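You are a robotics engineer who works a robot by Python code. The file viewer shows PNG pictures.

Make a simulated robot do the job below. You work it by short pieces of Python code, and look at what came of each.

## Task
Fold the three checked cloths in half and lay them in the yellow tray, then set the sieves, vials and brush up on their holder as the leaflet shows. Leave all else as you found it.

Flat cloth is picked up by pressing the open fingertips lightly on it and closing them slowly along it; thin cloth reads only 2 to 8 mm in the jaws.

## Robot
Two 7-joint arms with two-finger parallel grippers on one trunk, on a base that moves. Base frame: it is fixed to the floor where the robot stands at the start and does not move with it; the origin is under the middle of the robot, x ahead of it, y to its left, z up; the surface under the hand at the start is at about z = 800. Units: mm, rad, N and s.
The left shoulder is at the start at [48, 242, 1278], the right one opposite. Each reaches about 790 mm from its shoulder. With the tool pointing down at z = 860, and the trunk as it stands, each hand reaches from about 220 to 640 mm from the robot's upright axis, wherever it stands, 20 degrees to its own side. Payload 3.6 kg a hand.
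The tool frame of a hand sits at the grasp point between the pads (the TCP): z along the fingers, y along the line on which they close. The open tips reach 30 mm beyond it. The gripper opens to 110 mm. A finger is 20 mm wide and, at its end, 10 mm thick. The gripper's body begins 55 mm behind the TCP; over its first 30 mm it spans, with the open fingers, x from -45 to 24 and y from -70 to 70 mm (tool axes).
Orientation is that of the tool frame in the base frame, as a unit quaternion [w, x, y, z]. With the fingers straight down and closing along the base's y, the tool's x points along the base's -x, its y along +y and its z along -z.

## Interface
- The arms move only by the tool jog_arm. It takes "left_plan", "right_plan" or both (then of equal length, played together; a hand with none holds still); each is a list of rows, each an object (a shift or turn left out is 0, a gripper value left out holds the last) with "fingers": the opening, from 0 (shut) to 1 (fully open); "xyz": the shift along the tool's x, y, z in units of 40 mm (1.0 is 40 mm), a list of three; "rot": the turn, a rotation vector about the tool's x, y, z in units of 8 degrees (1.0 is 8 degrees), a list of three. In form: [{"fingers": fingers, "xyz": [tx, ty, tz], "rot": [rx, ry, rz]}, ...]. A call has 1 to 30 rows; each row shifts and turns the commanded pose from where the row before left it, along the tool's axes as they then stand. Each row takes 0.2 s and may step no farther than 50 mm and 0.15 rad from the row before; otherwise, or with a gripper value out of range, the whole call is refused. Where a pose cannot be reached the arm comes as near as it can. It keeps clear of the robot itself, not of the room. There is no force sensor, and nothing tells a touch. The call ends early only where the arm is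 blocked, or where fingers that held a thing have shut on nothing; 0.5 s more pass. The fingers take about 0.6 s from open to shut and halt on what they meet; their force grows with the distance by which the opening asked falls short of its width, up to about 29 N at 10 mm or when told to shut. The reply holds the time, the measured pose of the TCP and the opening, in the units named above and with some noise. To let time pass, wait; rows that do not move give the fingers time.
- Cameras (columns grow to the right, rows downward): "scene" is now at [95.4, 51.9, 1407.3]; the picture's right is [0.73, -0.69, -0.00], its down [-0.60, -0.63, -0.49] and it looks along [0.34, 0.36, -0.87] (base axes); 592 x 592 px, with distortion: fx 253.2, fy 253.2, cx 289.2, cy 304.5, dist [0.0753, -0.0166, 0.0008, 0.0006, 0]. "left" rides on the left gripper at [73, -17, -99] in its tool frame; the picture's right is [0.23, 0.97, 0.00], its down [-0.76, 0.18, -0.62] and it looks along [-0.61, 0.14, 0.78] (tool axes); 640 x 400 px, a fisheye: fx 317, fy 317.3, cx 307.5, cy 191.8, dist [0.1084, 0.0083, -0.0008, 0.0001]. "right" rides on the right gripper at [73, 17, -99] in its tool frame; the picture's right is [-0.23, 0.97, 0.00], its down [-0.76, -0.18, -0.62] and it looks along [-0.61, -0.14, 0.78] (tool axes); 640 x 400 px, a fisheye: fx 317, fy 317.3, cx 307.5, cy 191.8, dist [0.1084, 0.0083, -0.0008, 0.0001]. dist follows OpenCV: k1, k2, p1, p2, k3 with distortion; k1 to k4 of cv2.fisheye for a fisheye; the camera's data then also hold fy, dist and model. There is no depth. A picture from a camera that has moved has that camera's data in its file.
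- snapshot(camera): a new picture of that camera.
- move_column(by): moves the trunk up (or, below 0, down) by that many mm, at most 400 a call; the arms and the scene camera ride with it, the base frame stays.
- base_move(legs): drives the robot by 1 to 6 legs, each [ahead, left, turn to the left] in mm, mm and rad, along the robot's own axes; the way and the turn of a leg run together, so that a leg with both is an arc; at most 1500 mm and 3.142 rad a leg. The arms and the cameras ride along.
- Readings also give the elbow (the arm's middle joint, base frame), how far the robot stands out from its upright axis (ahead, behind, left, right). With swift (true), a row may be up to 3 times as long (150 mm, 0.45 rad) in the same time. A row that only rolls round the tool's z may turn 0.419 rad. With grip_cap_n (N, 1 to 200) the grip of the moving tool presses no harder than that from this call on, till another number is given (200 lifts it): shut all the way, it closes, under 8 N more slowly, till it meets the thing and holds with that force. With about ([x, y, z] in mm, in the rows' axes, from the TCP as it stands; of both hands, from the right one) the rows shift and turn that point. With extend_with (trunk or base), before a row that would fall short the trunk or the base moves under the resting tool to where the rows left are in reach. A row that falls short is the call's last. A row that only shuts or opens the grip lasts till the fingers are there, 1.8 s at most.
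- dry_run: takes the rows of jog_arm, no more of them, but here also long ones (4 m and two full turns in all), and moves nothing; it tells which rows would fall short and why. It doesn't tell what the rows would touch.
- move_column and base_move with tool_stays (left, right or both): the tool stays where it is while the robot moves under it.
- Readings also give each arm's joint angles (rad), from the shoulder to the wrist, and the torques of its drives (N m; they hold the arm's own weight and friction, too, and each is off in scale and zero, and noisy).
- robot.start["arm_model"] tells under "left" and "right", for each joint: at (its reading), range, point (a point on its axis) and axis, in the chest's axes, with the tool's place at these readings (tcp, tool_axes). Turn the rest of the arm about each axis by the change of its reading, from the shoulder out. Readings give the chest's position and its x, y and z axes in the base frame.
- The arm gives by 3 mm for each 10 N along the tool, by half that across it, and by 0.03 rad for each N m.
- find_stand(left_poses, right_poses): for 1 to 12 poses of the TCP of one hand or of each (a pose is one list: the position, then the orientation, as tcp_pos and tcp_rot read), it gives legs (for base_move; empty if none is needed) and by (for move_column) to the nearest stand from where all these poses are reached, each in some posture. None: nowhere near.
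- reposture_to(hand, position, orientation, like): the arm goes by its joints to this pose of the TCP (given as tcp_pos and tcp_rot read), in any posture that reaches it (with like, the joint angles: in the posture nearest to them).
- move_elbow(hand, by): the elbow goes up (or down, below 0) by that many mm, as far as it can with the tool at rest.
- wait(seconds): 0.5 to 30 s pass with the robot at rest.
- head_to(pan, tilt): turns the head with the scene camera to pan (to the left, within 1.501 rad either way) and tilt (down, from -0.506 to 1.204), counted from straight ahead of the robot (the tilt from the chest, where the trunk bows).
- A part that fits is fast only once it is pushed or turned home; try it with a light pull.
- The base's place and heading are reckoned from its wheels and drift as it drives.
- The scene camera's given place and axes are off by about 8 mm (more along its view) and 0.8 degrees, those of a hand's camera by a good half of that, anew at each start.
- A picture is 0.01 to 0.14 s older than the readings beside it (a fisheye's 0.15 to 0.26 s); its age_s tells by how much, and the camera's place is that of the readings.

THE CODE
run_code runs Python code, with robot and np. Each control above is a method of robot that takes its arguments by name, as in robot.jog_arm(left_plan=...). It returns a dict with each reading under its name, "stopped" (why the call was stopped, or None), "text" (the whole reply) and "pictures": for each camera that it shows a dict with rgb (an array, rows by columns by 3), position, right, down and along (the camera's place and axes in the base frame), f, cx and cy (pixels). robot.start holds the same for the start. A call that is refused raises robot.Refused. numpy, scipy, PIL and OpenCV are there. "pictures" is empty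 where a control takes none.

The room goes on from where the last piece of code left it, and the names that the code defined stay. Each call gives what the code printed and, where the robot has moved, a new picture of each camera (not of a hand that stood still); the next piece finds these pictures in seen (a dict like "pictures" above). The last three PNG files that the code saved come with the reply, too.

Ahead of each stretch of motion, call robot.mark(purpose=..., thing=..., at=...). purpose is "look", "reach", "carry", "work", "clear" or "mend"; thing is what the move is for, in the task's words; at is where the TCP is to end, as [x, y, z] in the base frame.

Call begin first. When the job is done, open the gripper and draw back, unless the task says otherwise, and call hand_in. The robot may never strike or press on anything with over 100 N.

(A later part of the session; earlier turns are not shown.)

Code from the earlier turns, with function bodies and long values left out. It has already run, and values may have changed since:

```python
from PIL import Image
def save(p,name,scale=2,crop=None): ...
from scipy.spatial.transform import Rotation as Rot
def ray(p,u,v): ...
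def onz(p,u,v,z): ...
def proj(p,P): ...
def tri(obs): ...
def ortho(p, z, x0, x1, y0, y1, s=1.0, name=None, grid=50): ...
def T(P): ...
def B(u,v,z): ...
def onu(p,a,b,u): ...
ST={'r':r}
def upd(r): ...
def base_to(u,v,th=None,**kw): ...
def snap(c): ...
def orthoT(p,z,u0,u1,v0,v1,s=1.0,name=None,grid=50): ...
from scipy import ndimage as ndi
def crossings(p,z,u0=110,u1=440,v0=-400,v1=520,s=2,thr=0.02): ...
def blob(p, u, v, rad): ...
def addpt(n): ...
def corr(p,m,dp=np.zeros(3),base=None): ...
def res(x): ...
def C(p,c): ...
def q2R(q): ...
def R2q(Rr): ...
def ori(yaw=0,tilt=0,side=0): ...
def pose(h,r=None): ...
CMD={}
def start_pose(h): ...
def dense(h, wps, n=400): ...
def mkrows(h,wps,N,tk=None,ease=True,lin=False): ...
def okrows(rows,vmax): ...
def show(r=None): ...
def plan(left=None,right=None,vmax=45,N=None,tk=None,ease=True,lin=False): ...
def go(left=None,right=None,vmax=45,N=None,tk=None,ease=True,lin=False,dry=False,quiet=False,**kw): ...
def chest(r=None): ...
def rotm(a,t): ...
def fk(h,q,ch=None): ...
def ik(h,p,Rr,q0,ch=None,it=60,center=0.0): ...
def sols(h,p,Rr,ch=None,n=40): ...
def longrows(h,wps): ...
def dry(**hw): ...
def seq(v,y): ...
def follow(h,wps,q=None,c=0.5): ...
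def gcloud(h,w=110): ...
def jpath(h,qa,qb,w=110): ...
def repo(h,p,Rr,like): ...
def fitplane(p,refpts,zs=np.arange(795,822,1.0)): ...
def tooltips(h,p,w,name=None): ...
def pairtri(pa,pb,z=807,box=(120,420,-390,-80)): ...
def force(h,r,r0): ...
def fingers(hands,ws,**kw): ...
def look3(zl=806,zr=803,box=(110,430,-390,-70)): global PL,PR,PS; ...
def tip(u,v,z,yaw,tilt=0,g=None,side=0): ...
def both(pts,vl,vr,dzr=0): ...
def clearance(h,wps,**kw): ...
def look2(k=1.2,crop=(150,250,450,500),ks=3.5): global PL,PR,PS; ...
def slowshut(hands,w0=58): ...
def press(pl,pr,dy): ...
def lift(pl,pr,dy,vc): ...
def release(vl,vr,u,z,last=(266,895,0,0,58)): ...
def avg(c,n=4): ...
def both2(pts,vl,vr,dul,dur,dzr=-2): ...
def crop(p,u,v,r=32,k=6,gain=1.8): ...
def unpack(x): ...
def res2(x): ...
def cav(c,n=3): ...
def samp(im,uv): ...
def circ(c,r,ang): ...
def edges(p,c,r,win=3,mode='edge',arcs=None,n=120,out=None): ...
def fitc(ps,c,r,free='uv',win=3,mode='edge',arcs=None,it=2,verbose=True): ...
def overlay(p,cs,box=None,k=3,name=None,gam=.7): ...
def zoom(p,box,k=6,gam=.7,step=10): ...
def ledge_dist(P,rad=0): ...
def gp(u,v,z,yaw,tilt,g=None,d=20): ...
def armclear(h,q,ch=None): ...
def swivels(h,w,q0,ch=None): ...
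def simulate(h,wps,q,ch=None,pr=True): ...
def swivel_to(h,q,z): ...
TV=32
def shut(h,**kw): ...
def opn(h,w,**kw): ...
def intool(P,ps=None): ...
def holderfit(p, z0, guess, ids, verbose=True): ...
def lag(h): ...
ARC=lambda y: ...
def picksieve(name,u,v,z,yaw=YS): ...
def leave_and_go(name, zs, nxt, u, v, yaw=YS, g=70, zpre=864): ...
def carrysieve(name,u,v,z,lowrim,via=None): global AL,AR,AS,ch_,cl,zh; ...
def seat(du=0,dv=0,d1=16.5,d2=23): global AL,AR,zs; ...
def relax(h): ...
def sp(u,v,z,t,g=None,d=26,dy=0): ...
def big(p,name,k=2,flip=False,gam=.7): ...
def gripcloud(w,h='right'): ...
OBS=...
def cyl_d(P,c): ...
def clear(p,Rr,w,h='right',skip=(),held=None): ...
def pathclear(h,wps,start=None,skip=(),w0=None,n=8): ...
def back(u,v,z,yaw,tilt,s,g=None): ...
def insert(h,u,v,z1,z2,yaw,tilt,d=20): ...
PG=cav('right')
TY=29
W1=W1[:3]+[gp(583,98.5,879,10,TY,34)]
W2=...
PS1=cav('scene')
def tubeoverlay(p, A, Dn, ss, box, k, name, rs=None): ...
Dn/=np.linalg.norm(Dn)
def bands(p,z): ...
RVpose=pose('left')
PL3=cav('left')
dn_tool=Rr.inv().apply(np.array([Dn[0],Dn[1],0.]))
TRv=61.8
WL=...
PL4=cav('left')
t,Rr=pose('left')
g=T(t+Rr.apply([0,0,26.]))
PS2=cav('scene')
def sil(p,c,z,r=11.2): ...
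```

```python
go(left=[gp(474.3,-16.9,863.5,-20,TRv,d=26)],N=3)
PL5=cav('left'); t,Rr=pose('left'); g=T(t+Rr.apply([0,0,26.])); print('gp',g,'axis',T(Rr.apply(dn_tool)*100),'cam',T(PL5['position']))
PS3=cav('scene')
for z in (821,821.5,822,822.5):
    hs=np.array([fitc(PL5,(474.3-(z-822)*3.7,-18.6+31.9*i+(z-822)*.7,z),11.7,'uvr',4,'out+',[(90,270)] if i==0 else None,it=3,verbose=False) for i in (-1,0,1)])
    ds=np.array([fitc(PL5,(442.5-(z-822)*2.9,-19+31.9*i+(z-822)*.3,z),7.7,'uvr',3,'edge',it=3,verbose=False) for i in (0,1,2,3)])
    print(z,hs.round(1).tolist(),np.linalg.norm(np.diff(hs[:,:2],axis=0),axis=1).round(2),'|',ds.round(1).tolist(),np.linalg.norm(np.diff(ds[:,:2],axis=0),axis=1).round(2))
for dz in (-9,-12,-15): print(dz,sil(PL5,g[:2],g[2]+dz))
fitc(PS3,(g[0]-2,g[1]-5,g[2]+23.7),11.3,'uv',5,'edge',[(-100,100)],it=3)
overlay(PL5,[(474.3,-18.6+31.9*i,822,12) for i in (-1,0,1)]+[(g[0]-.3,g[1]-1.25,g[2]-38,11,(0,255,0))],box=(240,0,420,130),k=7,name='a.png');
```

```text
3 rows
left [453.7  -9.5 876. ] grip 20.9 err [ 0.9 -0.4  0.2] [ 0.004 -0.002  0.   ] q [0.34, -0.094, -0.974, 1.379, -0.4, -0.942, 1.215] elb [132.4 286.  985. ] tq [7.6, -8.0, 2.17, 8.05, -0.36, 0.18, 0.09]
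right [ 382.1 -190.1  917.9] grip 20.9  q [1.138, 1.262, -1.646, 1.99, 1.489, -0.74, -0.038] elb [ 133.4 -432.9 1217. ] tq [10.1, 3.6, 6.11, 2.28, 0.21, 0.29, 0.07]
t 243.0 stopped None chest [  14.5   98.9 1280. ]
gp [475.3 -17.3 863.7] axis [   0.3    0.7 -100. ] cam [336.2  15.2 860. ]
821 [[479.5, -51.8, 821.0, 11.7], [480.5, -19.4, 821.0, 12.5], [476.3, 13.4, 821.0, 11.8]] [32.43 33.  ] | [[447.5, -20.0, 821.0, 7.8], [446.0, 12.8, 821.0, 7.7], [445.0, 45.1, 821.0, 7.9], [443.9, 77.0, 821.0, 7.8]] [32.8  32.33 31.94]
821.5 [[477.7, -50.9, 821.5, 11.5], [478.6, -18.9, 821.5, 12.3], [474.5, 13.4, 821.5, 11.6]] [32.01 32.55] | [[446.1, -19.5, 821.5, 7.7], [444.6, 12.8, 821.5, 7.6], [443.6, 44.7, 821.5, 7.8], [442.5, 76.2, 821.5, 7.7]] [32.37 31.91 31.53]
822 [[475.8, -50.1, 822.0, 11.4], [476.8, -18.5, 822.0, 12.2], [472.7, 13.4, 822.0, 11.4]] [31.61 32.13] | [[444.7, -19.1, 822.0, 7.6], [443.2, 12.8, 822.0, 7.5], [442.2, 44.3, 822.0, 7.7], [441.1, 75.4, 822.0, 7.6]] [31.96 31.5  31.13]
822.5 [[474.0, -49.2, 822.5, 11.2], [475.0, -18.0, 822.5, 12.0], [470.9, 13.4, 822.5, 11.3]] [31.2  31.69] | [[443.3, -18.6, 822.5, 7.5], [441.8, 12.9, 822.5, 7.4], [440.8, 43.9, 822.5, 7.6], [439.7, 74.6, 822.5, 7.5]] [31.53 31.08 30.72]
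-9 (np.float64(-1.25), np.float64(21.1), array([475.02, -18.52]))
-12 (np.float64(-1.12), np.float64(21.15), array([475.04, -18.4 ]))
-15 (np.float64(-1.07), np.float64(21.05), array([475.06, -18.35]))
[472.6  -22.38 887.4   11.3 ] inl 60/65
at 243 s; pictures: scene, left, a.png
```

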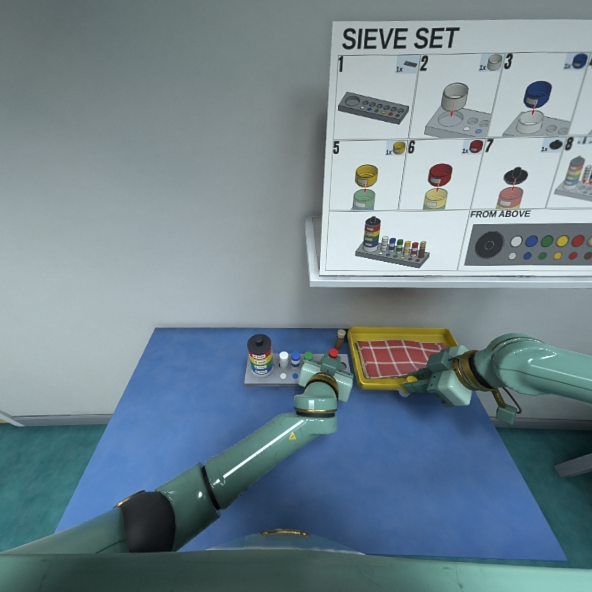

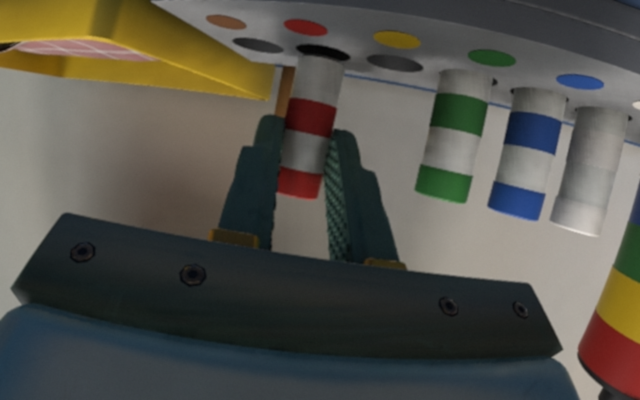

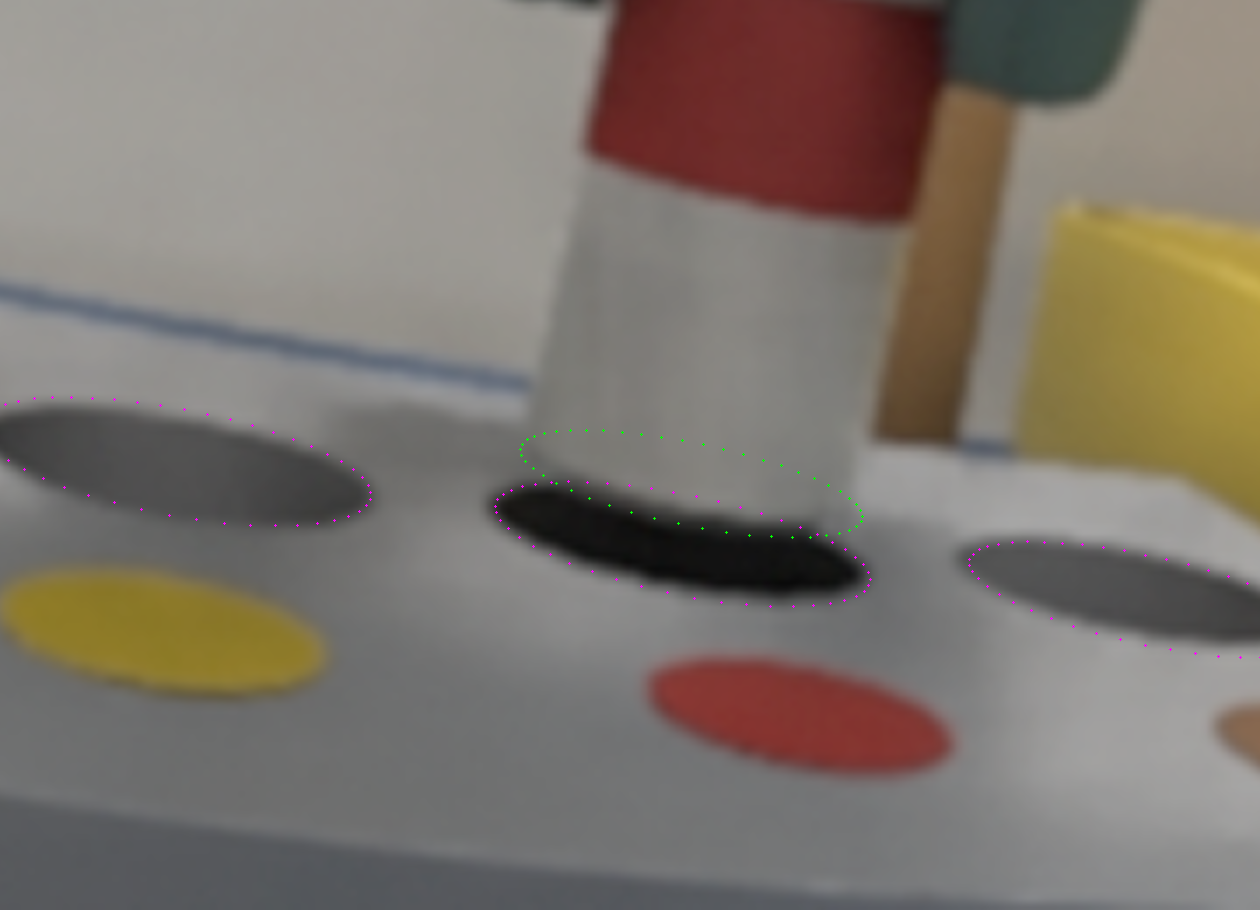

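```python
g=insert('left',473.8,-17.2,855.5,849,-20,TRv,d=26)
PL6=cav('left'); print([sil(PL6,g[:2],g[2]+dz) for dz in (-9,-12)])
overlay(PL6,[(474.3,-18.6+31.9*i,822,12) for i in (-1,0,1)],box=(220,20,520,240),k=4,name='a.png');
```

```text
lag 0.51 [ 1.2 -1.5 -1. ]
lag 2.51 [-3.1  1.8  5.8]
gp [474.1 -17.6 851.6]
left [452.5  -9.8 863.8] grip 20.9 err [ 0.2 -0.4  2.5] [ 0.004 -0.003  0.   ] q [0.337, -0.099, -0.979, 1.33, -0.449, -0.902, 1.25] elb [131.8 284.3 985. ] tq [6.61, -6.51, 1.99, 5.97, -0.08, 0.24, 0.19]
right [ 381.9 -189.9  918.1] grip 20.9  q [1.138, 1.262, -1.646, 1.99, 1.489, -0.74, -0.038] elb [ 133.4 -432.9 1217. ] tq [9.76, 3.37, 5.79, 2.32, 0.22, 0.35, 0.03]
t 244.5 stopped None chest [  14.2   99.3 1279.9]
[(np.float64(-1.32), np.float64(21.15), array([473.8 , -18.89])), (np.float64(-1.2), np.float64(21.2), array([473.83, -18.77]))]
at 245 s; pictures: scene, left, a.png
```

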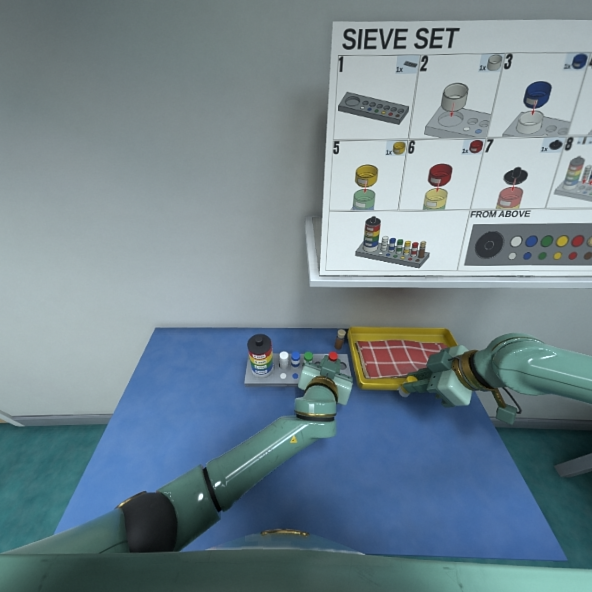

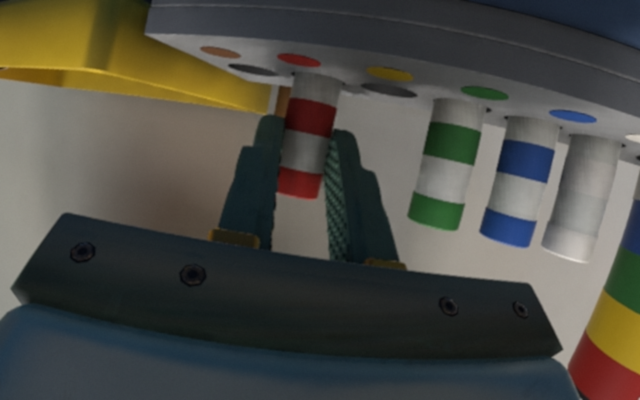

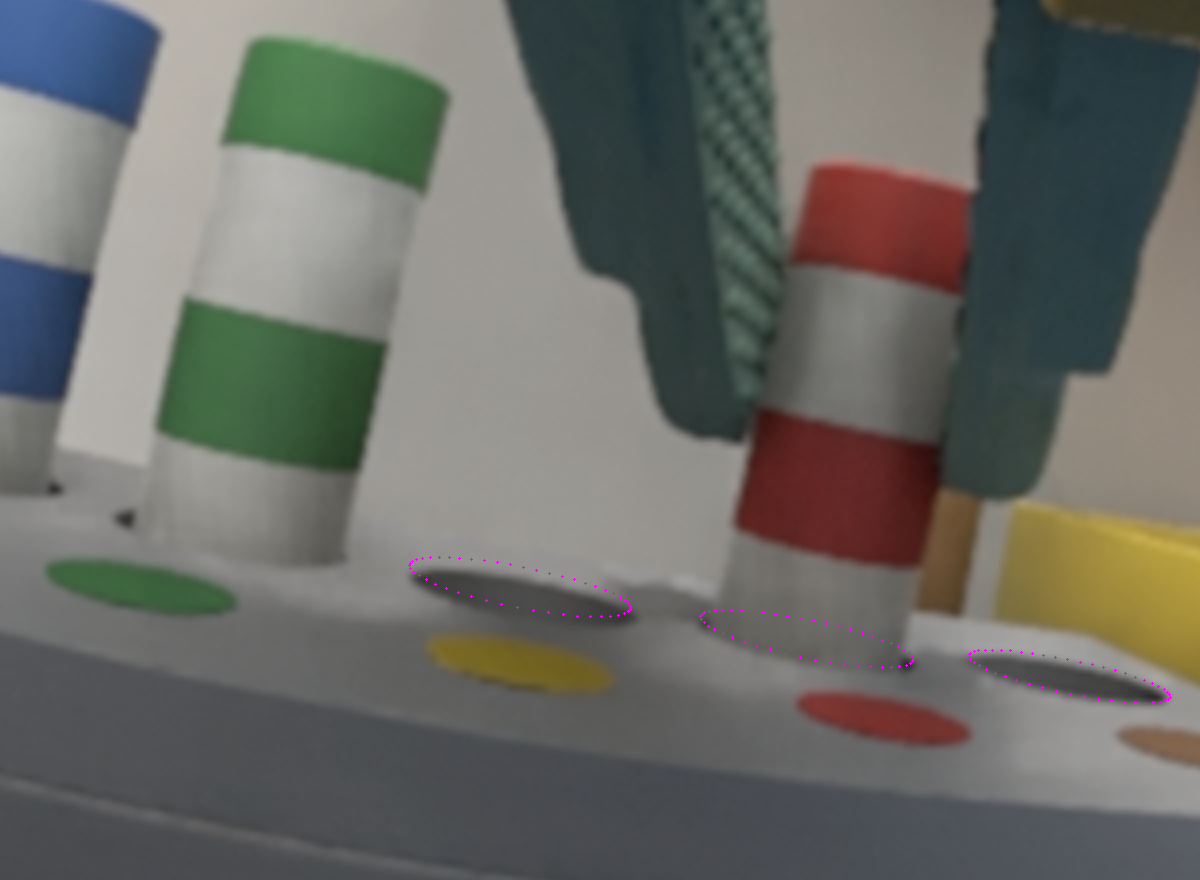

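```python
OBS['red']=(471,-21,11.5,872)
pL,RL_=gp(473.8,-17.2,852,-20,TRv,d=26)[:2]
Wl=[(pL-RL_.apply([0,0,38.]),RL_,34),gp(385,70,900,-26,58,34,d=26),gp(345,210,935,-28,50,34,d=26),gp(335,260,945,-25,45,34,d=26)]
pR,RR_=pose('right')
Wr=[(pR,RR_,None),gp(394,-140,899,60,TY),gp(420,-25,888,78,TY),gp(470.8,9.8,883,85,TY)]
pathclear('left',Wl,w0=34); pathclear('right',Wr[1:],start=(pR,RR_),w0=21)
q=simulate('right',Wr+[gp(470.8,9.8,863,85,TY),gp(470.8,9.8,896,85,TY)],np.array(ST['r']['right_joint angles']))
print({k:(float(x[0]),x[1]) for k,x in clear(*gp(470.8,9.8,863,85,TY)[:2],28).items() if x[0]<40})
go(left=Wl,right=Wr,vmax=34,tk=[.2,.42,.72,1],dry=True)
```

```text
[437.4  -3.9 872.8] {'green': (8.7, 0), 'red': (1.0, 0)}
[380.4  72.2 903.2] {'green': (14.7, 0), 'red': (24.6, 0)}
[340.9 212.2 938.9] {}
[331.2 261.8 949.2] {}
[ 394. -140.  899.] {}
[420. -25. 888.] {'red': (20.0, 0)}
[470.8   9.8 883. ] {'green': (11.1, 0), 'red': (-0.3, 0)}
   [ 381.9 -189.9  918.1] [ 1.14  1.26 -1.65  1.99  1.49 -0.74 -0.04] e 0.0 m 0.52 q6 0.74 [ 133.4 -432.5 1216.7] [244.  64.  40.]
   [ 389.2 -148.4  916.5] [ 1.15  1.15 -1.65  1.98  1.46 -0.79 -0.  ] e 0.0 m 0.53 q6 0.74 [ 161.  -417.9 1203.9] [207.  55.  31.]
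   [418.  -34.5 905.5] [ 1.2   0.79 -1.66  1.78  1.61 -0.91 -0.17] e 0.0 m 0.54 q6 0.8 [ 243.5 -347.1 1172.7] [110.  33.  16.]
   [470.    0.1 900.5] [ 1.22  0.59 -1.61  1.48  1.83 -1.   -0.45] e 0.0 m 0.74 q6 0.91 [ 279.1 -294.7 1162.6] [75. 11. 15.]
   [470.    0.1 880.5] [ 1.18  0.57 -1.61  1.43  1.82 -0.97 -0.5 ] e 0.0 m 0.95 q6 0.97 [ 277.5 -288.6 1151.8] [75. 12. 20.]
   [470.    0.1 913.5] [ 1.24  0.6  -1.61  1.51  1.84 -1.02 -0.42] e 0.0 m 0.95 q6 0.97 [ 280.1 -298.2 1169.6] [74.  1.  6.]
{'green': (9.8, 0), 'blue': (38.9, 0), 'red': (6.2, 0)}
22 rows: every row is in reach
at 245 s; pictures: scene
```

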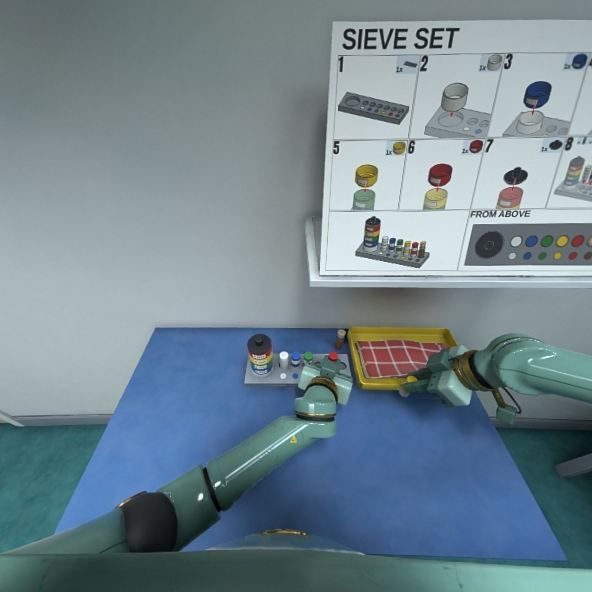

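```python
Wr=[(pR,RR_,None),gp(393,-135,899,60,TY),gp(424,-6,888,80,TY),gp(470.8,9.8,883,85,TY)]
pathclear('right',Wr[1:],start=(pR,RR_),w0=21)
tk=[.2,.42,.76,1]
out=plan(Wl,Wr,34,None,tk)
def rollout(h,rows):
    p,Rr=CMD[h] if h in CMD else pose(h); o=[]
    for r in rows:
        p=p+Rr.apply(np.array(r.get('xyz',[0,0,0]))*40); Rr=Rr*Rot.from_rotvec(np.radians(8)*np.array(r.get('rot',[0,0,0]))); o.append((p,Rr))
    return o
from scipy.spatial import cKDTree
A=rollout('left',out['left'][0]); Bq=rollout('right',out['right'][0]); md=[];mr=[];ml=[]
for (pa,Ra),(pb,Rb) in zip(A,Bq):
    md.append(cKDTree(pa+Ra.apply(gripcloud(34,'left')[:,:3])).query(pb+Rb.apply(gripcloud(21)[:,:3]))[0].min())
    g=T(pb+Rb.apply([0,0,20.])); mr.append((clear(pb,Rb,21)['red'][0],round(np.hypot(g[0]-471,g[1]+21)-22.5,1),g[2]))
print(np.round(md)); print(np.array(mr).T)
if min(md)>40 and np.array(mr)[:,:2].min()>4:
    robot.mark(purpose='clear',thing='red vial',at=[float(x) for x in Wl[0][0]])
    opn('left',34)
    robot.mark(purpose='carry',thing='yellow vial',at=[float(x) for x in gp(470.8,9.8,863,85,TY)[0]])
    go(left=Wl,right=Wr,vmax=34,tk=tk)
    PY2=cav('right'); t,Rr=pose('right'); g=T(t+Rr.apply([0,0,20.])); print('gp',g)
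    overlay(PY2,[(470.8,9.8,820.5,12),(g[0],g[1],g[2]-53.4,11,(0,255,0)),(g[0],g[1],g[2]+7.3,11.3,(0,255,0)),(471,-22,871,11.3)]+[(438.9,10.3+31.9*i,820.5,8) for i in (0,1,2)],box=(200,0,420,200),k=5,name='a.png');
    PS4=cav('scene'); Image.fromarray(zoom(PS4,(240,320,370,400),9)).save('b.png')
```

```text
[ 393. -135.  899.] {}
[424.  -6. 888.] {'red': (17.2, 0)}
[470.8   9.8 883. ] {'green': (11.1, 0), 'red': (5.0, 0)}
[ 99. 100.  99.  98. 100. 104. 111. 123. 133. 140. 147. 156. 168. 181.
 191. 201. 210. 218. 224.]
[[156.7 156.7 156.7 156.7 156.4 150.  136.8 119.8  99.7  72.1  45.1  28.4
   21.   14.9  10.2   8.1   9.7  11.4  13.3]
 [158.8 158.8 158.8 158.8 158.4 151.1 137.1 120.3 101.9  77.3  53.6  37.1
   29.6  24.6  19.1  14.3  10.8   8.8   8.3]
 [900.6 900.6 900.6 900.6 900.6 900.4 899.9 899.2 898.2 896.2 893.7 891.2
  889.  887.4 886.2 885.1 884.2 883.5 883. ]]
left [452.7  -9.9 862. ] grip 33.8 err [ 0.4 -0.6  0.7] [ 0.002 -0.004 -0.001] q [0.339, -0.099, -0.979, 1.325, -0.456, -0.897, 1.255] elb [131.8 284.3 985. ] tq [7.29, -7.51, 2.18, 8.08, -0.34, 0.1, 0.1]
right [ 381.9 -190.   917.9] grip 20.9  q [1.138, 1.262, -1.646, 1.99, 1.489, -0.74, -0.038] elb [ 133.4 -432.9 1217. ] tq [10.42, 3.89, 5.95, 2.37, 0.19, 0.32, 0.06]
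t 245.1 stopped None chest [  14.5   99.  1279.8]
19 rows
left [319.5 267.4 963.1] grip 33.8 err [ 1.1 -0.4 -0.3] [-0.001 -0.001 -0.002] q [-0.016, 0.866, -0.653, 2.512, 0.501, -1.344, 1.054] elb [  42.4  567.4 1062. ] tq [3.84, 1.53, 4.11, 7.03, -0.37, 0.24, 0.12]
right [470.4   0.1 900.6] grip 20.9 err [ 0.5 -0.1  0.1] [-0.003  0.001 -0.002] q [1.203, 0.588, -1.59, 1.48, 1.822, -1.012, -0.442] elb [ 277.6 -294.3 1159.9] tq [15.97, 0.13, 6.75, 2.29, 0.37, 0.3, 0.08]
t 249.7 stopped None chest [  14.6   99.3 1280.1]
gp [471.3   9.7 883.1]
at 250 s; pictures: scene, right, left, a.png, b.png
```

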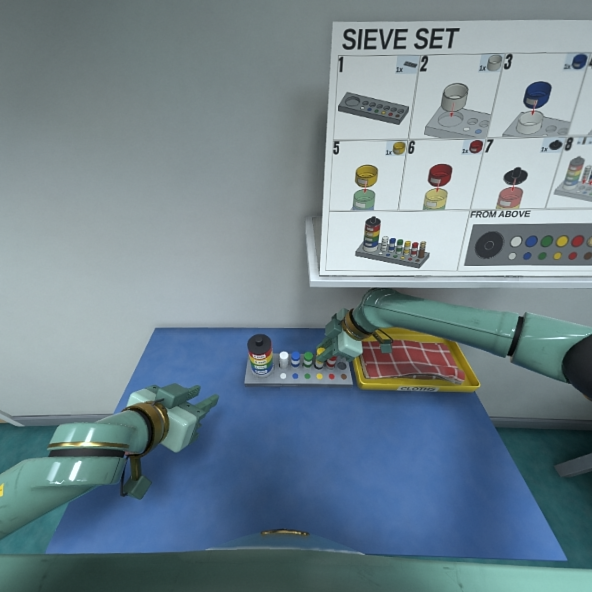

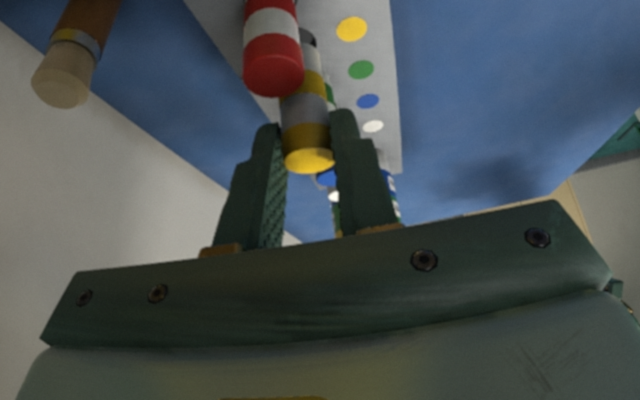

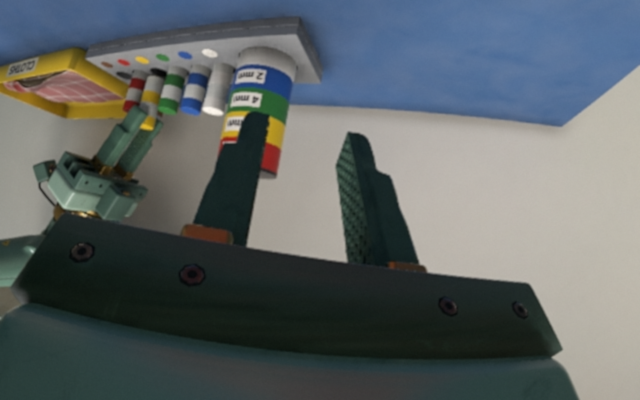

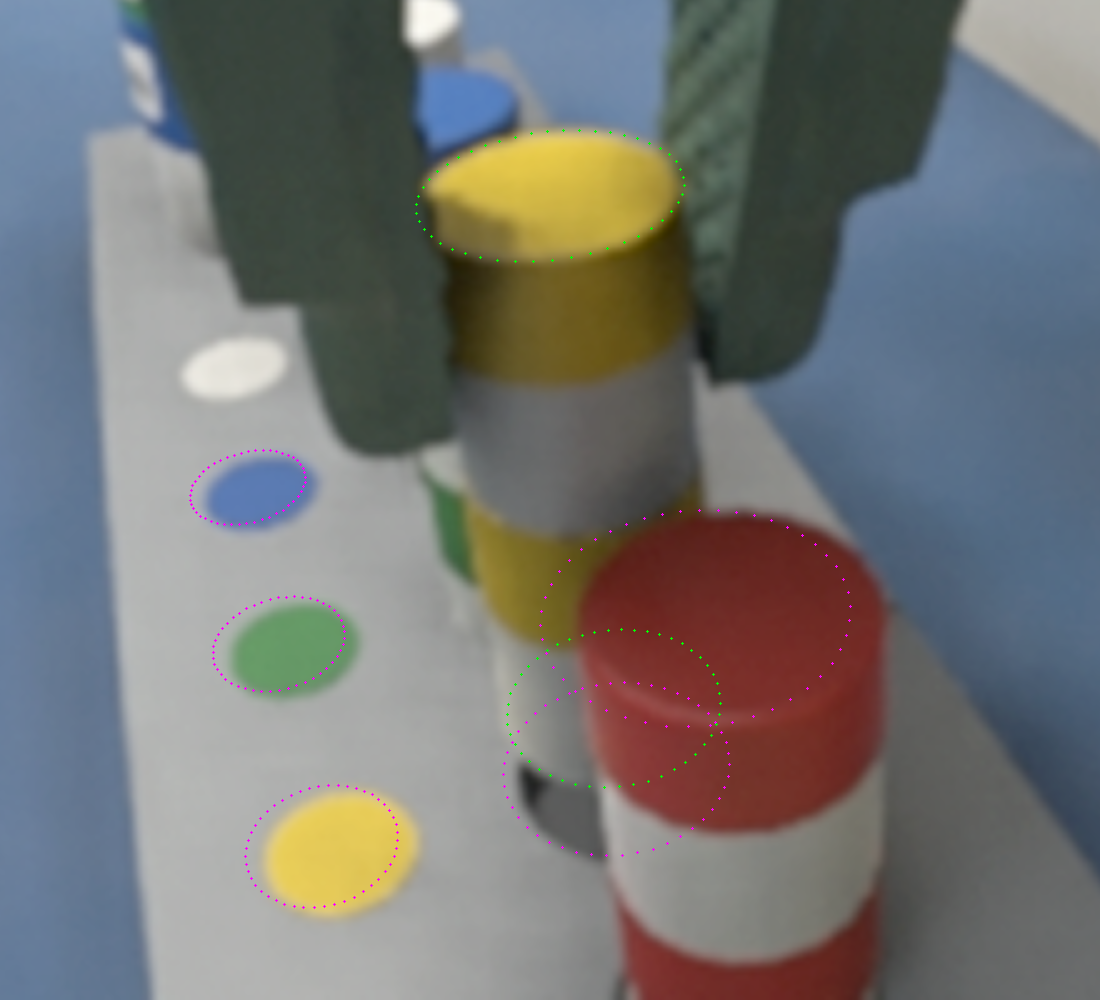

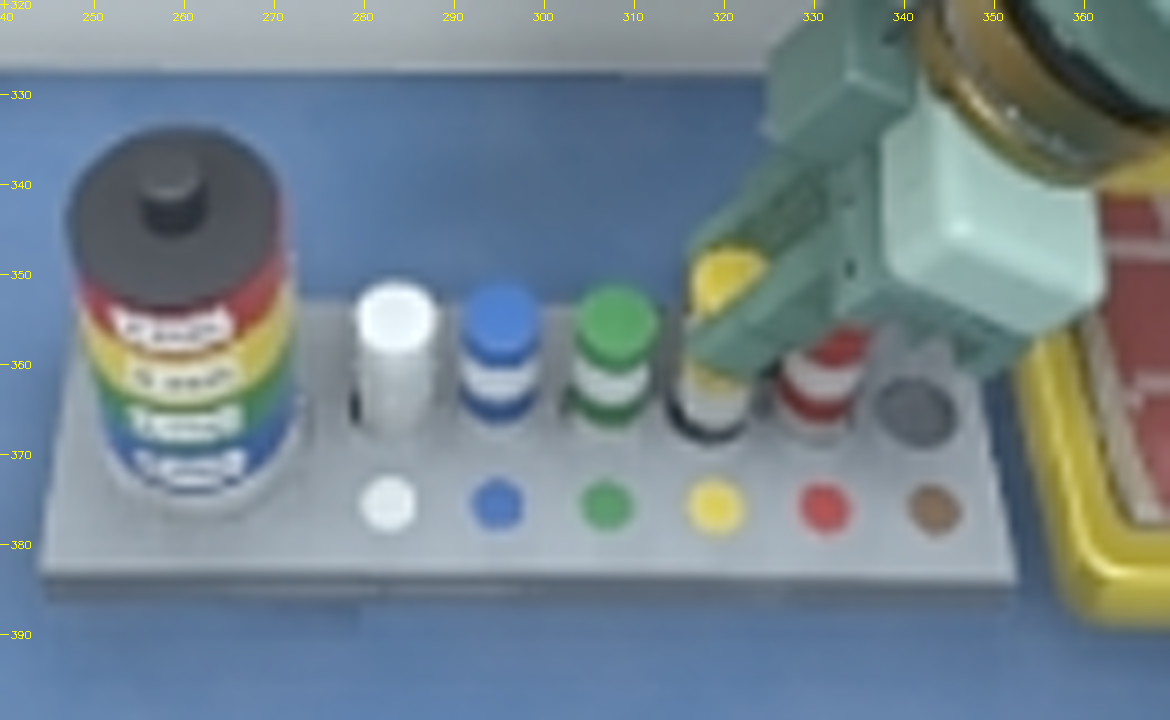

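```python
print(holderfit(PY2,820.5,(441,105.5,0,31.9),[0,1,2,3]))
for z in (820,820.5,821): fitc(PY2,(472.6,9.5,z),12,'uv',2.5,'out+',[(165,255)])
fitc(PY2,(g[0],g[1],g[2]-53.4),11.2,'uv',2.5,'out-',[(190,255)])
fitc(PY2,(g[0],g[1],g[2]+7.3),11.3,'uv',2.5,'out-',[(20,140),(230,310)])
fitc(PY2,(473.5,-22,871),11.3,'uv',2.5,'edge',[(-20,40),(150,200),(240,300)])
```

```text
dots [[440.33 104.27 820.5    8.12]
 [440.46  72.01 820.5    7.5 ]
 [440.57  40.25 820.5    7.64]
 [440.74   8.5  820.5    7.53]] pitch 31.91 z 820.54
(np.float64(820.5400258758839), array([440.32512597, 104.05887119]), array([  0.13364993, -31.89972003]))
[472.39   8.47 820.    12.  ] inl 25/25
[472.35   8.03 820.5   12.  ] inl 25/25
[472.3    7.62 821.    12.  ] inl 25/25
[471.07   9.65 829.7   11.2 ] inl 16/17
[471.11   9.94 890.4   11.3 ] inl 45/65
[473.01 -23.27 871.    11.3 ] inl 47/53
at 250 s; pictures: none, as the robot has not moved
```

```python
def insert2(h,u,v,z0,z1,z2,yaw,tilt,d=20):
    r0=ST['r']
    go(**{h:[gp(u,v,z0,yaw,tilt,d=d),gp(u,v,z1,yaw,tilt,d=d)]},N=4,tk=[.5,1],quiet=True); l=lag(h); print('lag',round(l,2),force(h,ST['r'],r0))
    if l<1.8:
        go(**{h:[gp(u,v,z2,yaw,tilt,d=d)]},N=2,quiet=True); print('lag',round(lag(h),2),force(h,ST['r'],r0))
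    t,Rr=pose(h); g=T(t+Rr.apply([0,0,float(d)])); print('gp',g); show(); return g
g=insert2('right',472.4,8.1,877,869,863,85,TY)
PY3=cav('right')
overlay(PY3,[(472.4,8.1,820.5,12),(g[0],g[1],g[2]+7.3,11.3,(0,255,0))]+[(440.7,8.4+31.9*i,820.5,8) for i in (-1,0,1,2)],box=(200,0,420,200),k=5,name='a.png');
overlay(PY2,[(547,-59,z,r) for z,r in ((869,10),(855,9),(850,10))],box=(10,0,160,130),k=7,name='b.png');
overlay(PG,[(545,-56,z,r) for z,r in ((869,10),(850,10),(800,10))],box=(30,0,180,170),k=6,name='c.png');
```

```text
lag 0.11 [-0.9  1.5  1.3]
lag 1.21 [1.8 3.  2.1]
gp [473.2   8.7 864.2]
left [319.5 267.9 962.7] grip 33.8 err [ 1.2  0.2 -0.7] [-0.001 -0.001 -0.002] q [-0.017, 0.867, -0.653, 2.51, 0.501, -1.34, 1.054] elb [  42.4  567.4 1062. ] tq [3.64, 1.94, 4.29, 6.7, -0.33, 0.24, 0.12]
right [472.2  -1.  881.7] grip 20.9 err [0.6 0.5 1.2] [ 0.004 -0.004 -0.004] q [1.178, 0.569, -1.607, 1.424, 1.826, -0.963, -0.504] elb [ 276.9 -289.  1152.1] tq [14.61, 1.64, 4.84, 1.62, 0.1, -0.43, 0.12]
t 251.9 stopped None chest [  14.3   99.7 1280.2]
at 252 s; pictures: scene, right, a.png, b.png, c.png
```

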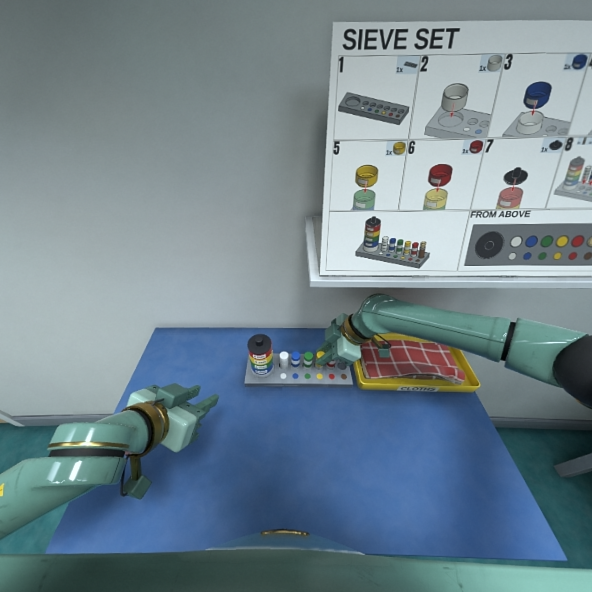

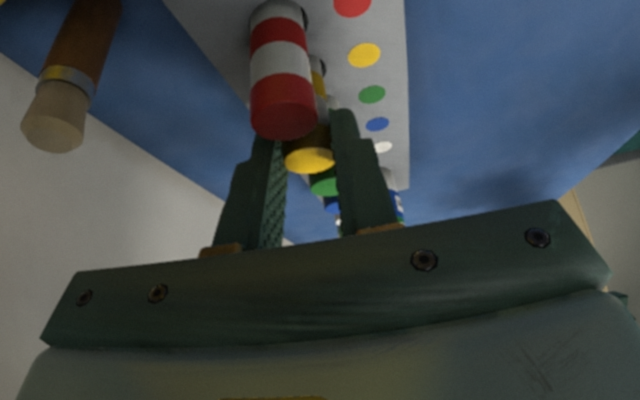

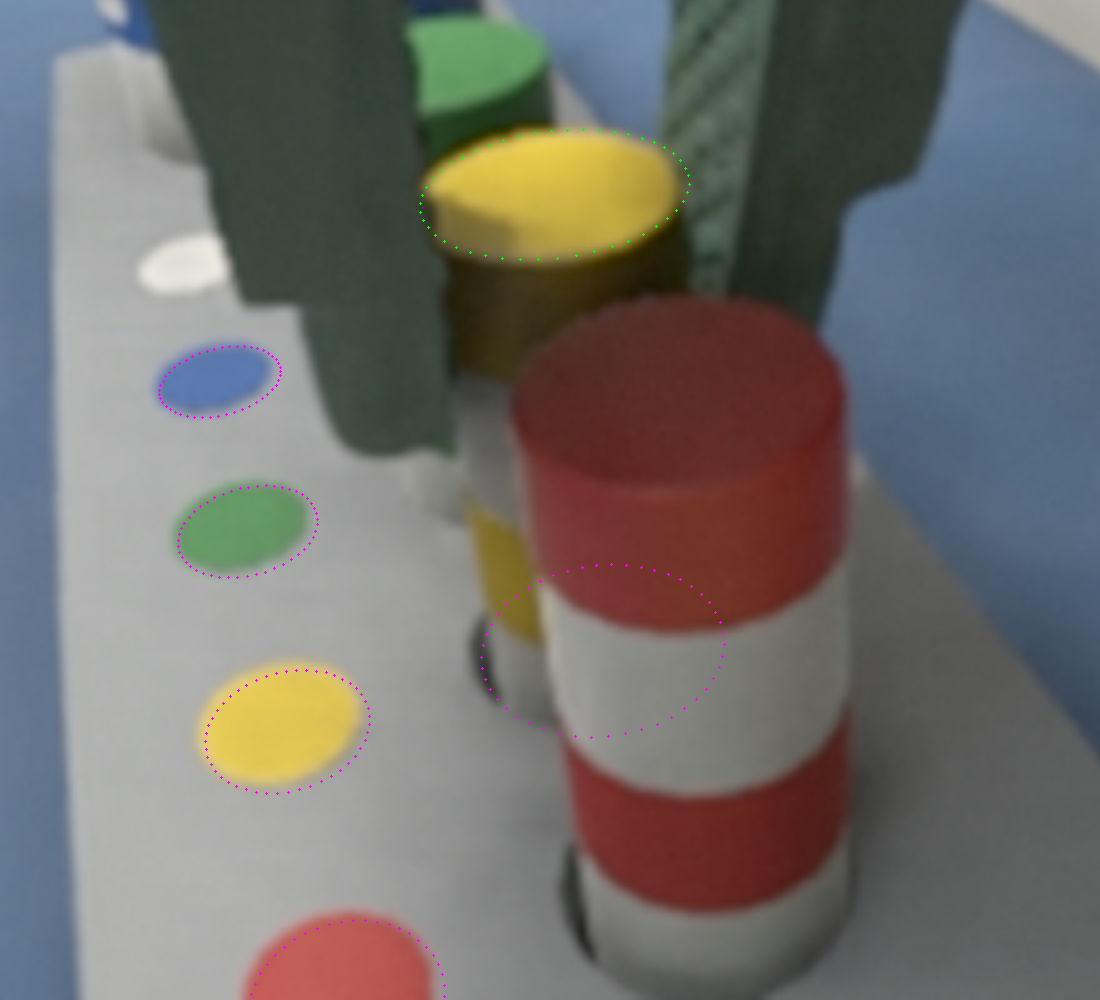

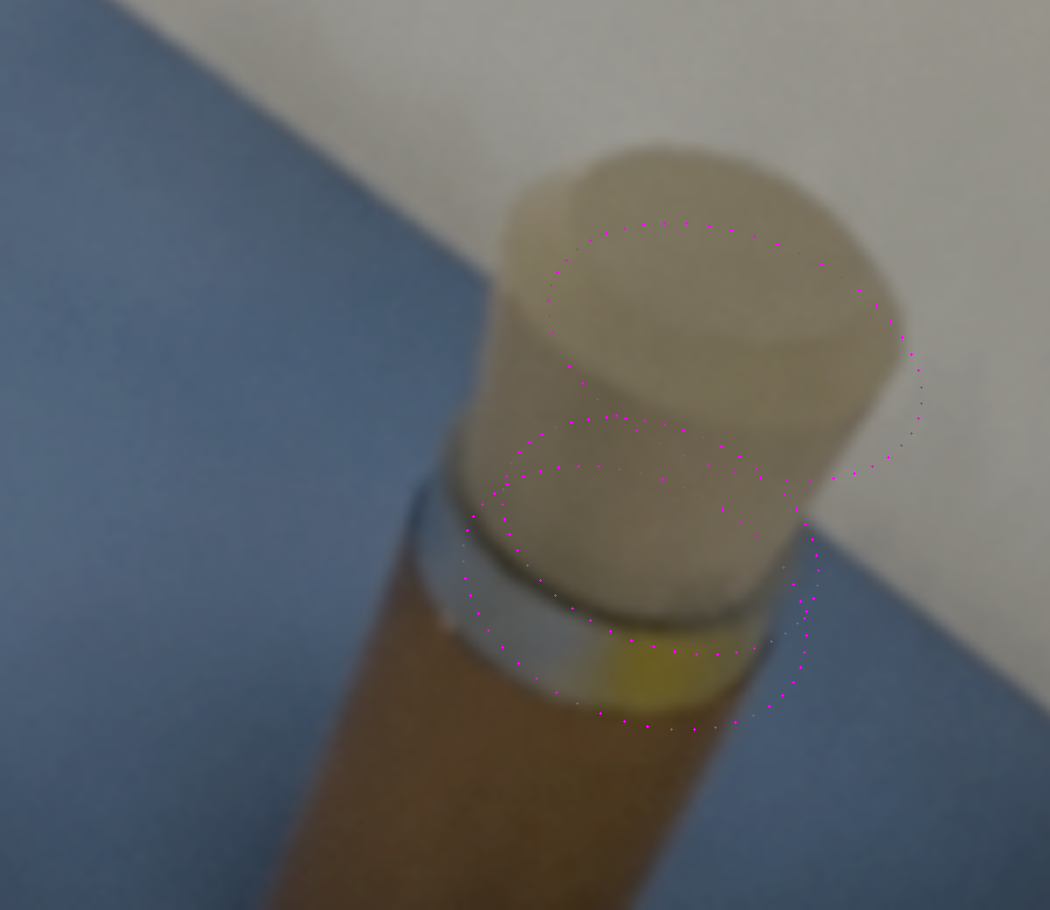

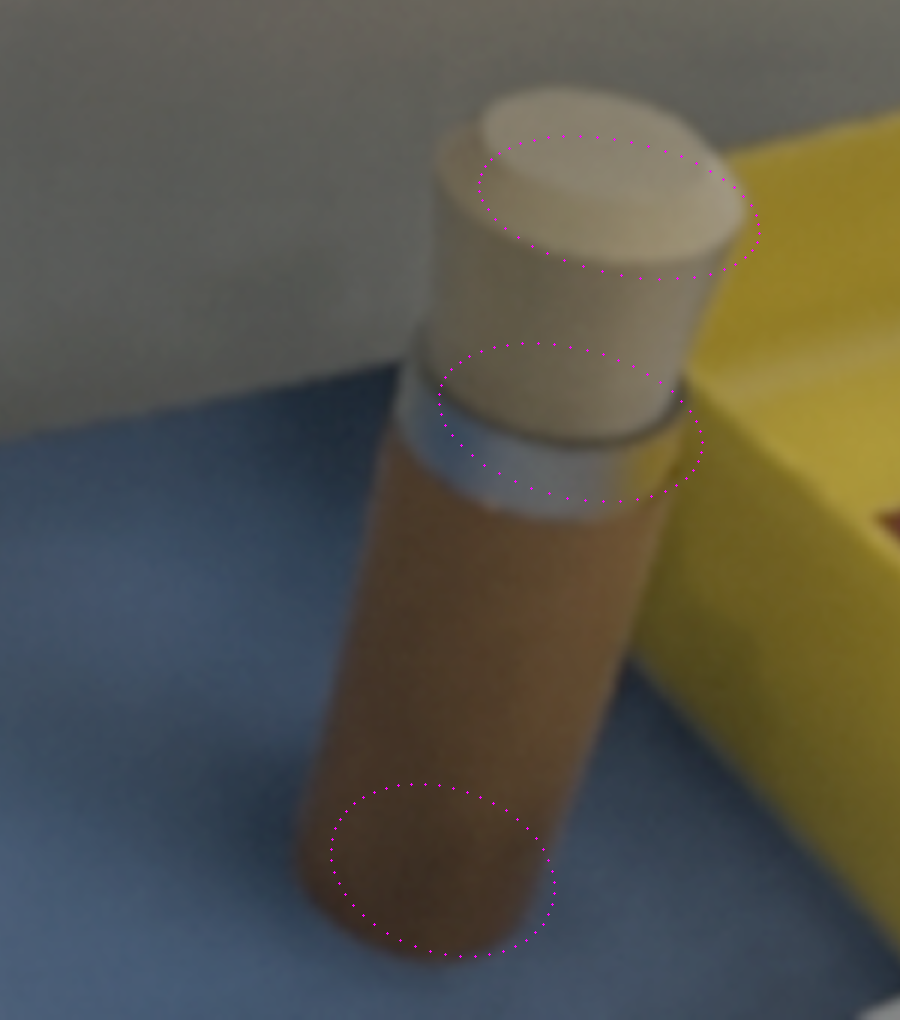

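```python
PGs=dict(PG); PGs['position']=np.array(PG['position'])+B(2.2,-4,0)
arc=[(130,250)]
fb=fitc([PY2,PY3,PGs],(546.5,-57,848.5),11,'uvz',2,'edge',[(110,240),(110,240),(100,200)],it=3)
fitc(PGs,(546.5,-57,800),11,'uv',3,'edge',[(70,230)],it=3)
ims=[overlay(p,[tuple(fb),(fb[0],fb[1],868.5,11),(fb[0],fb[1],800,11)],box=b,k=4) for p,b in ((PY2,(0,0,150,170)),(PY3,(0,0,150,170)),(PGs,(30,0,180,170)))]
Image.fromarray(np.hstack(ims)).save('a.png')
OBS.update(white=(472,104,11.5,871.5),blue=(472.1,72,11.5,871.5),green=(472.3,40,11.5,871.5),yellow=(472.4,8.3,11.5,871.5),red=(472.6,-23.5,11.5,871.5),brush=(fb[0],fb[1],11.2,873))
bu,bv=fb[:2]
W1=[gp(472.6,6,885,85,TY,28),gp(482,-6,893,78,30,30),gp(515,-48,893,55,TV,34),back(bu,bv,849,40,TV,42,34)]
pathclear('right',W1,w0=28)
W2=[gp(bu,bv,849,40,TV,34),gp(bu-2,bv-2,872,42,TV,21),gp(510,-60,880,60,TV),gp(472.7,-55.6,879,76,TV),gp(472.7,-55.6,859,76,TV),gp(472.7,-55.6,859,76,TV,30),back(472.7,-55.6,859,76,TV,36),gp(420,-130,900,60,TV)]
pathclear('right',W2,start=W1[-1][:2],w0=34,skip=('brush',))
q=simulate('right',W1+W2,np.array(ST['r']['right_joint angles']))
```

```text
Traceback (most recent call last):
  File "code120", line 3, in <module>
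    fb=fitc([PY2,PY3,PGs],(546.5,-57,848.5),11,'uvz',2,'edge',[(110,240),(110,240),(100,200)],it=3)
  File "code56", line 27, in fitc
    E=[edges(p,v[:3],v[3],win if k==0 else min(win,1.5),mode,a) for p,a in zip(ps,arcs)]
       ~~~~~^^^^^^^^^^^^^^^^^^^^^^^^^^^^^^^^^^^^^^^^^^^^^^^^^^^
  File "code56", line 7, in edges
    if arcs: ang=np.array([a for a in ang if any((np.degrees(a)-lo)%360<=(hi-lo) for lo,hi in arcs)])
                                             ~~~^^^^^^^^^^^^^^^^^^^^^^^^^^^^^^^^^^^^^^^^^^^^^^^^^^^
  File "code56", line 7, in <genexpr>
    if arcs: ang=np.array([a for a in ang if any((np.degrees(a)-lo)%360<=(hi-lo) for lo,hi in arcs)])
                                                                                     ^^^^^
TypeError: cannot unpack non-iterable int object
at 252 s; pictures: none, as the robot has not moved
```

```python
fb=fitc([PY2,PY3,PGs],(546.5,-57,848.5),11,'uvz',2,'edge',[[(110,240)],[(110,240)],[(100,200)]],it=3)
fitc(PGs,(546.5,-57,800),11,'uv',3,'edge',[(70,230)],it=3)
ims=[overlay(p,[tuple(fb),(fb[0],fb[1],868.5,11),(fb[0],fb[1],800,11)],box=b,k=4) for p,b in ((PY2,(0,0,150,170)),(PY3,(0,0,150,170)),(PGs,(30,0,180,170)))]
Image.fromarray(np.hstack(ims)).save('a.png')
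OBS.update(white=(472,104,11.5,871.5),blue=(472.1,72,11.5,871.5),green=(472.3,40,11.5,871.5),yellow=(472.4,8.3,11.5,871.5),red=(472.6,-23.5,11.5,871.5),brush=(fb[0],fb[1],11.2,873))
bu,bv=fb[:2]
W1=[gp(472.6,6,885,85,TY,28),gp(482,-6,893,78,30,30),gp(515,-48,893,55,TV,34),back(bu,bv,849,40,TV,42,34)]
pathclear('right',W1,w0=28)
W2=[gp(bu,bv,849,40,TV,34),gp(bu-2,bv-2,872,42,TV,21),gp(510,-60,880,60,TV),gp(472.7,-55.6,879,76,TV),gp(472.7,-55.6,859,76,TV),gp(472.7,-55.6,859,76,TV,30),back(472.7,-55.6,859,76,TV,36),gp(420,-130,900,60,TV)]
pathclear('right',W2,start=W1[-1][:2],w0=34,skip=('brush',))
q=simulate('right',W1+W2,np.array(ST['r']['right_joint angles']))
```

```text
[545.18 -56.11 851.17  11.  ] inl 80/118
[548.66 -57.72 800.    11.  ] inl 53/53
[472.6   6.  885. ] {'green': (10.0, 0), 'red': (7.7, 0), 'yellow': (2.2, 0)}
[482.  -6. 893.] {'green': (15.9, 0), 'red': (10.2, 0), 'yellow': (3.1, 0)}
[515. -48. 893.] {'green': (27.4, 0), 'brush': (6.8, 0), 'red': (7.7, 0), 'yellow': (10.8, 0)}
[528.1 -70.4 884.6] {'brush': (7.1, 0), 'red': (14.8, 0)}
[545.2 -56.1 849. ] {'red': (24.4, 0), 'wall': (24.0, 0)}
[543.2 -58.1 872. ] {'red': (25.9, 0), 'wall': (24.1, 0)}
[510. -60. 880.] {'red': (19.0, 0), 'wall': (26.2, 0)}
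[472.7 -55.6 879. ] {'red': (5.2, 0)}
[472.7 -55.6 859. ] {'red': (6.0, 0)}
[472.7 -55.6 859. ] {'red': (6.1, 0)}
[468.1 -74.1 889.5] {'red': (9.5, 0)}
[ 420. -130.  900.] {}
   [471.8  -3.7 902.5] [ 1.22  0.6  -1.61  1.47  1.85 -1.   -0.46] e 0.0 m 0.96 q6 0.96 [ 278.4 -296.4 1164.1] [76.  9. 17.]
   [479.9 -15.8 910.3] [ 1.23  0.64 -1.61  1.51  1.79 -0.95 -0.35] e 0.0 m 0.96 q6 0.95 [ 272.9 -308.4 1169.2] [76.  6. 11.]
   [508.9 -56.7 910. ] [ 1.22  0.72 -1.62  1.55  1.52 -0.8   0.09] e 0.0 m 0.94 q6 0.8 [ 258.7 -329.8 1173.2] [82.  6. 11.]
   [520.  -77.2 901.6] [ 1.19  0.74 -1.61  1.57  1.27 -0.8   0.5 ] e 0.0 m 0.94 q6 0.79 [ 252.7 -333.6 1167.3] [96. 12. 15.]
   [537.1 -62.9 866. ] [ 1.14  0.63 -1.62  1.39  1.27 -0.73  0.41] e 0.0 m 0.95 q6 0.73 [ 264.8 -304.4 1147.6] [90. 23. 25.]
   [535.3 -65.2 889. ] [ 1.19  0.66 -1.61  1.46  1.33 -0.77  0.38] e 0.0 m 0.95 q6 0.73 [ 264.3 -314.7 1160.4] [89. 24. 36.]
   [504.7 -69.2 897. ] [ 1.19  0.74 -1.61  1.51  1.63 -0.78 -0.13] e 0.0 m 0.94 q6 0.75 [ 253.4 -333.3 1168.3] [90. 20. 28.]
   [470.1 -65.9 896. ] [ 1.17  0.77 -1.59  1.54  1.83 -0.88 -0.49] e 0.0 m 0.95 q6 0.79 [ 244.9 -341.5 1165.9] [101.  20.  28.]
   [470.1 -65.9 876. ] [ 1.13  0.74 -1.59  1.49  1.83 -0.85 -0.54] e 0.0 m 0.97 q6 0.85 [ 244.8 -335.2 1155.3] [109.  27.  30.]
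   [470.1 -65.9 876. ] [ 1.13  0.74 -1.59  1.49  1.83 -0.85 -0.54] e 0.0 m 0.98 q6 0.85 [ 244.8 -335.2 1155.3] [109.  40.  49.]
   [465.5 -84.4 906.5] [ 1.18  0.83 -1.58  1.58  1.86 -0.9  -0.51] e 0.0 m 0.93 q6 0.85 [ 235.  -355.6 1173.7] [110.  20.  18.]
   [ 414.7 -139.2  917. ] [ 1.14  1.1  -1.62  1.89  1.53 -0.74 -0.09] e 0.0 m 0.62 q6 0.74 [ 173.7 -409.1 1196.9] [122.  21.  14.]
at 252 s; pictures: a.png
```

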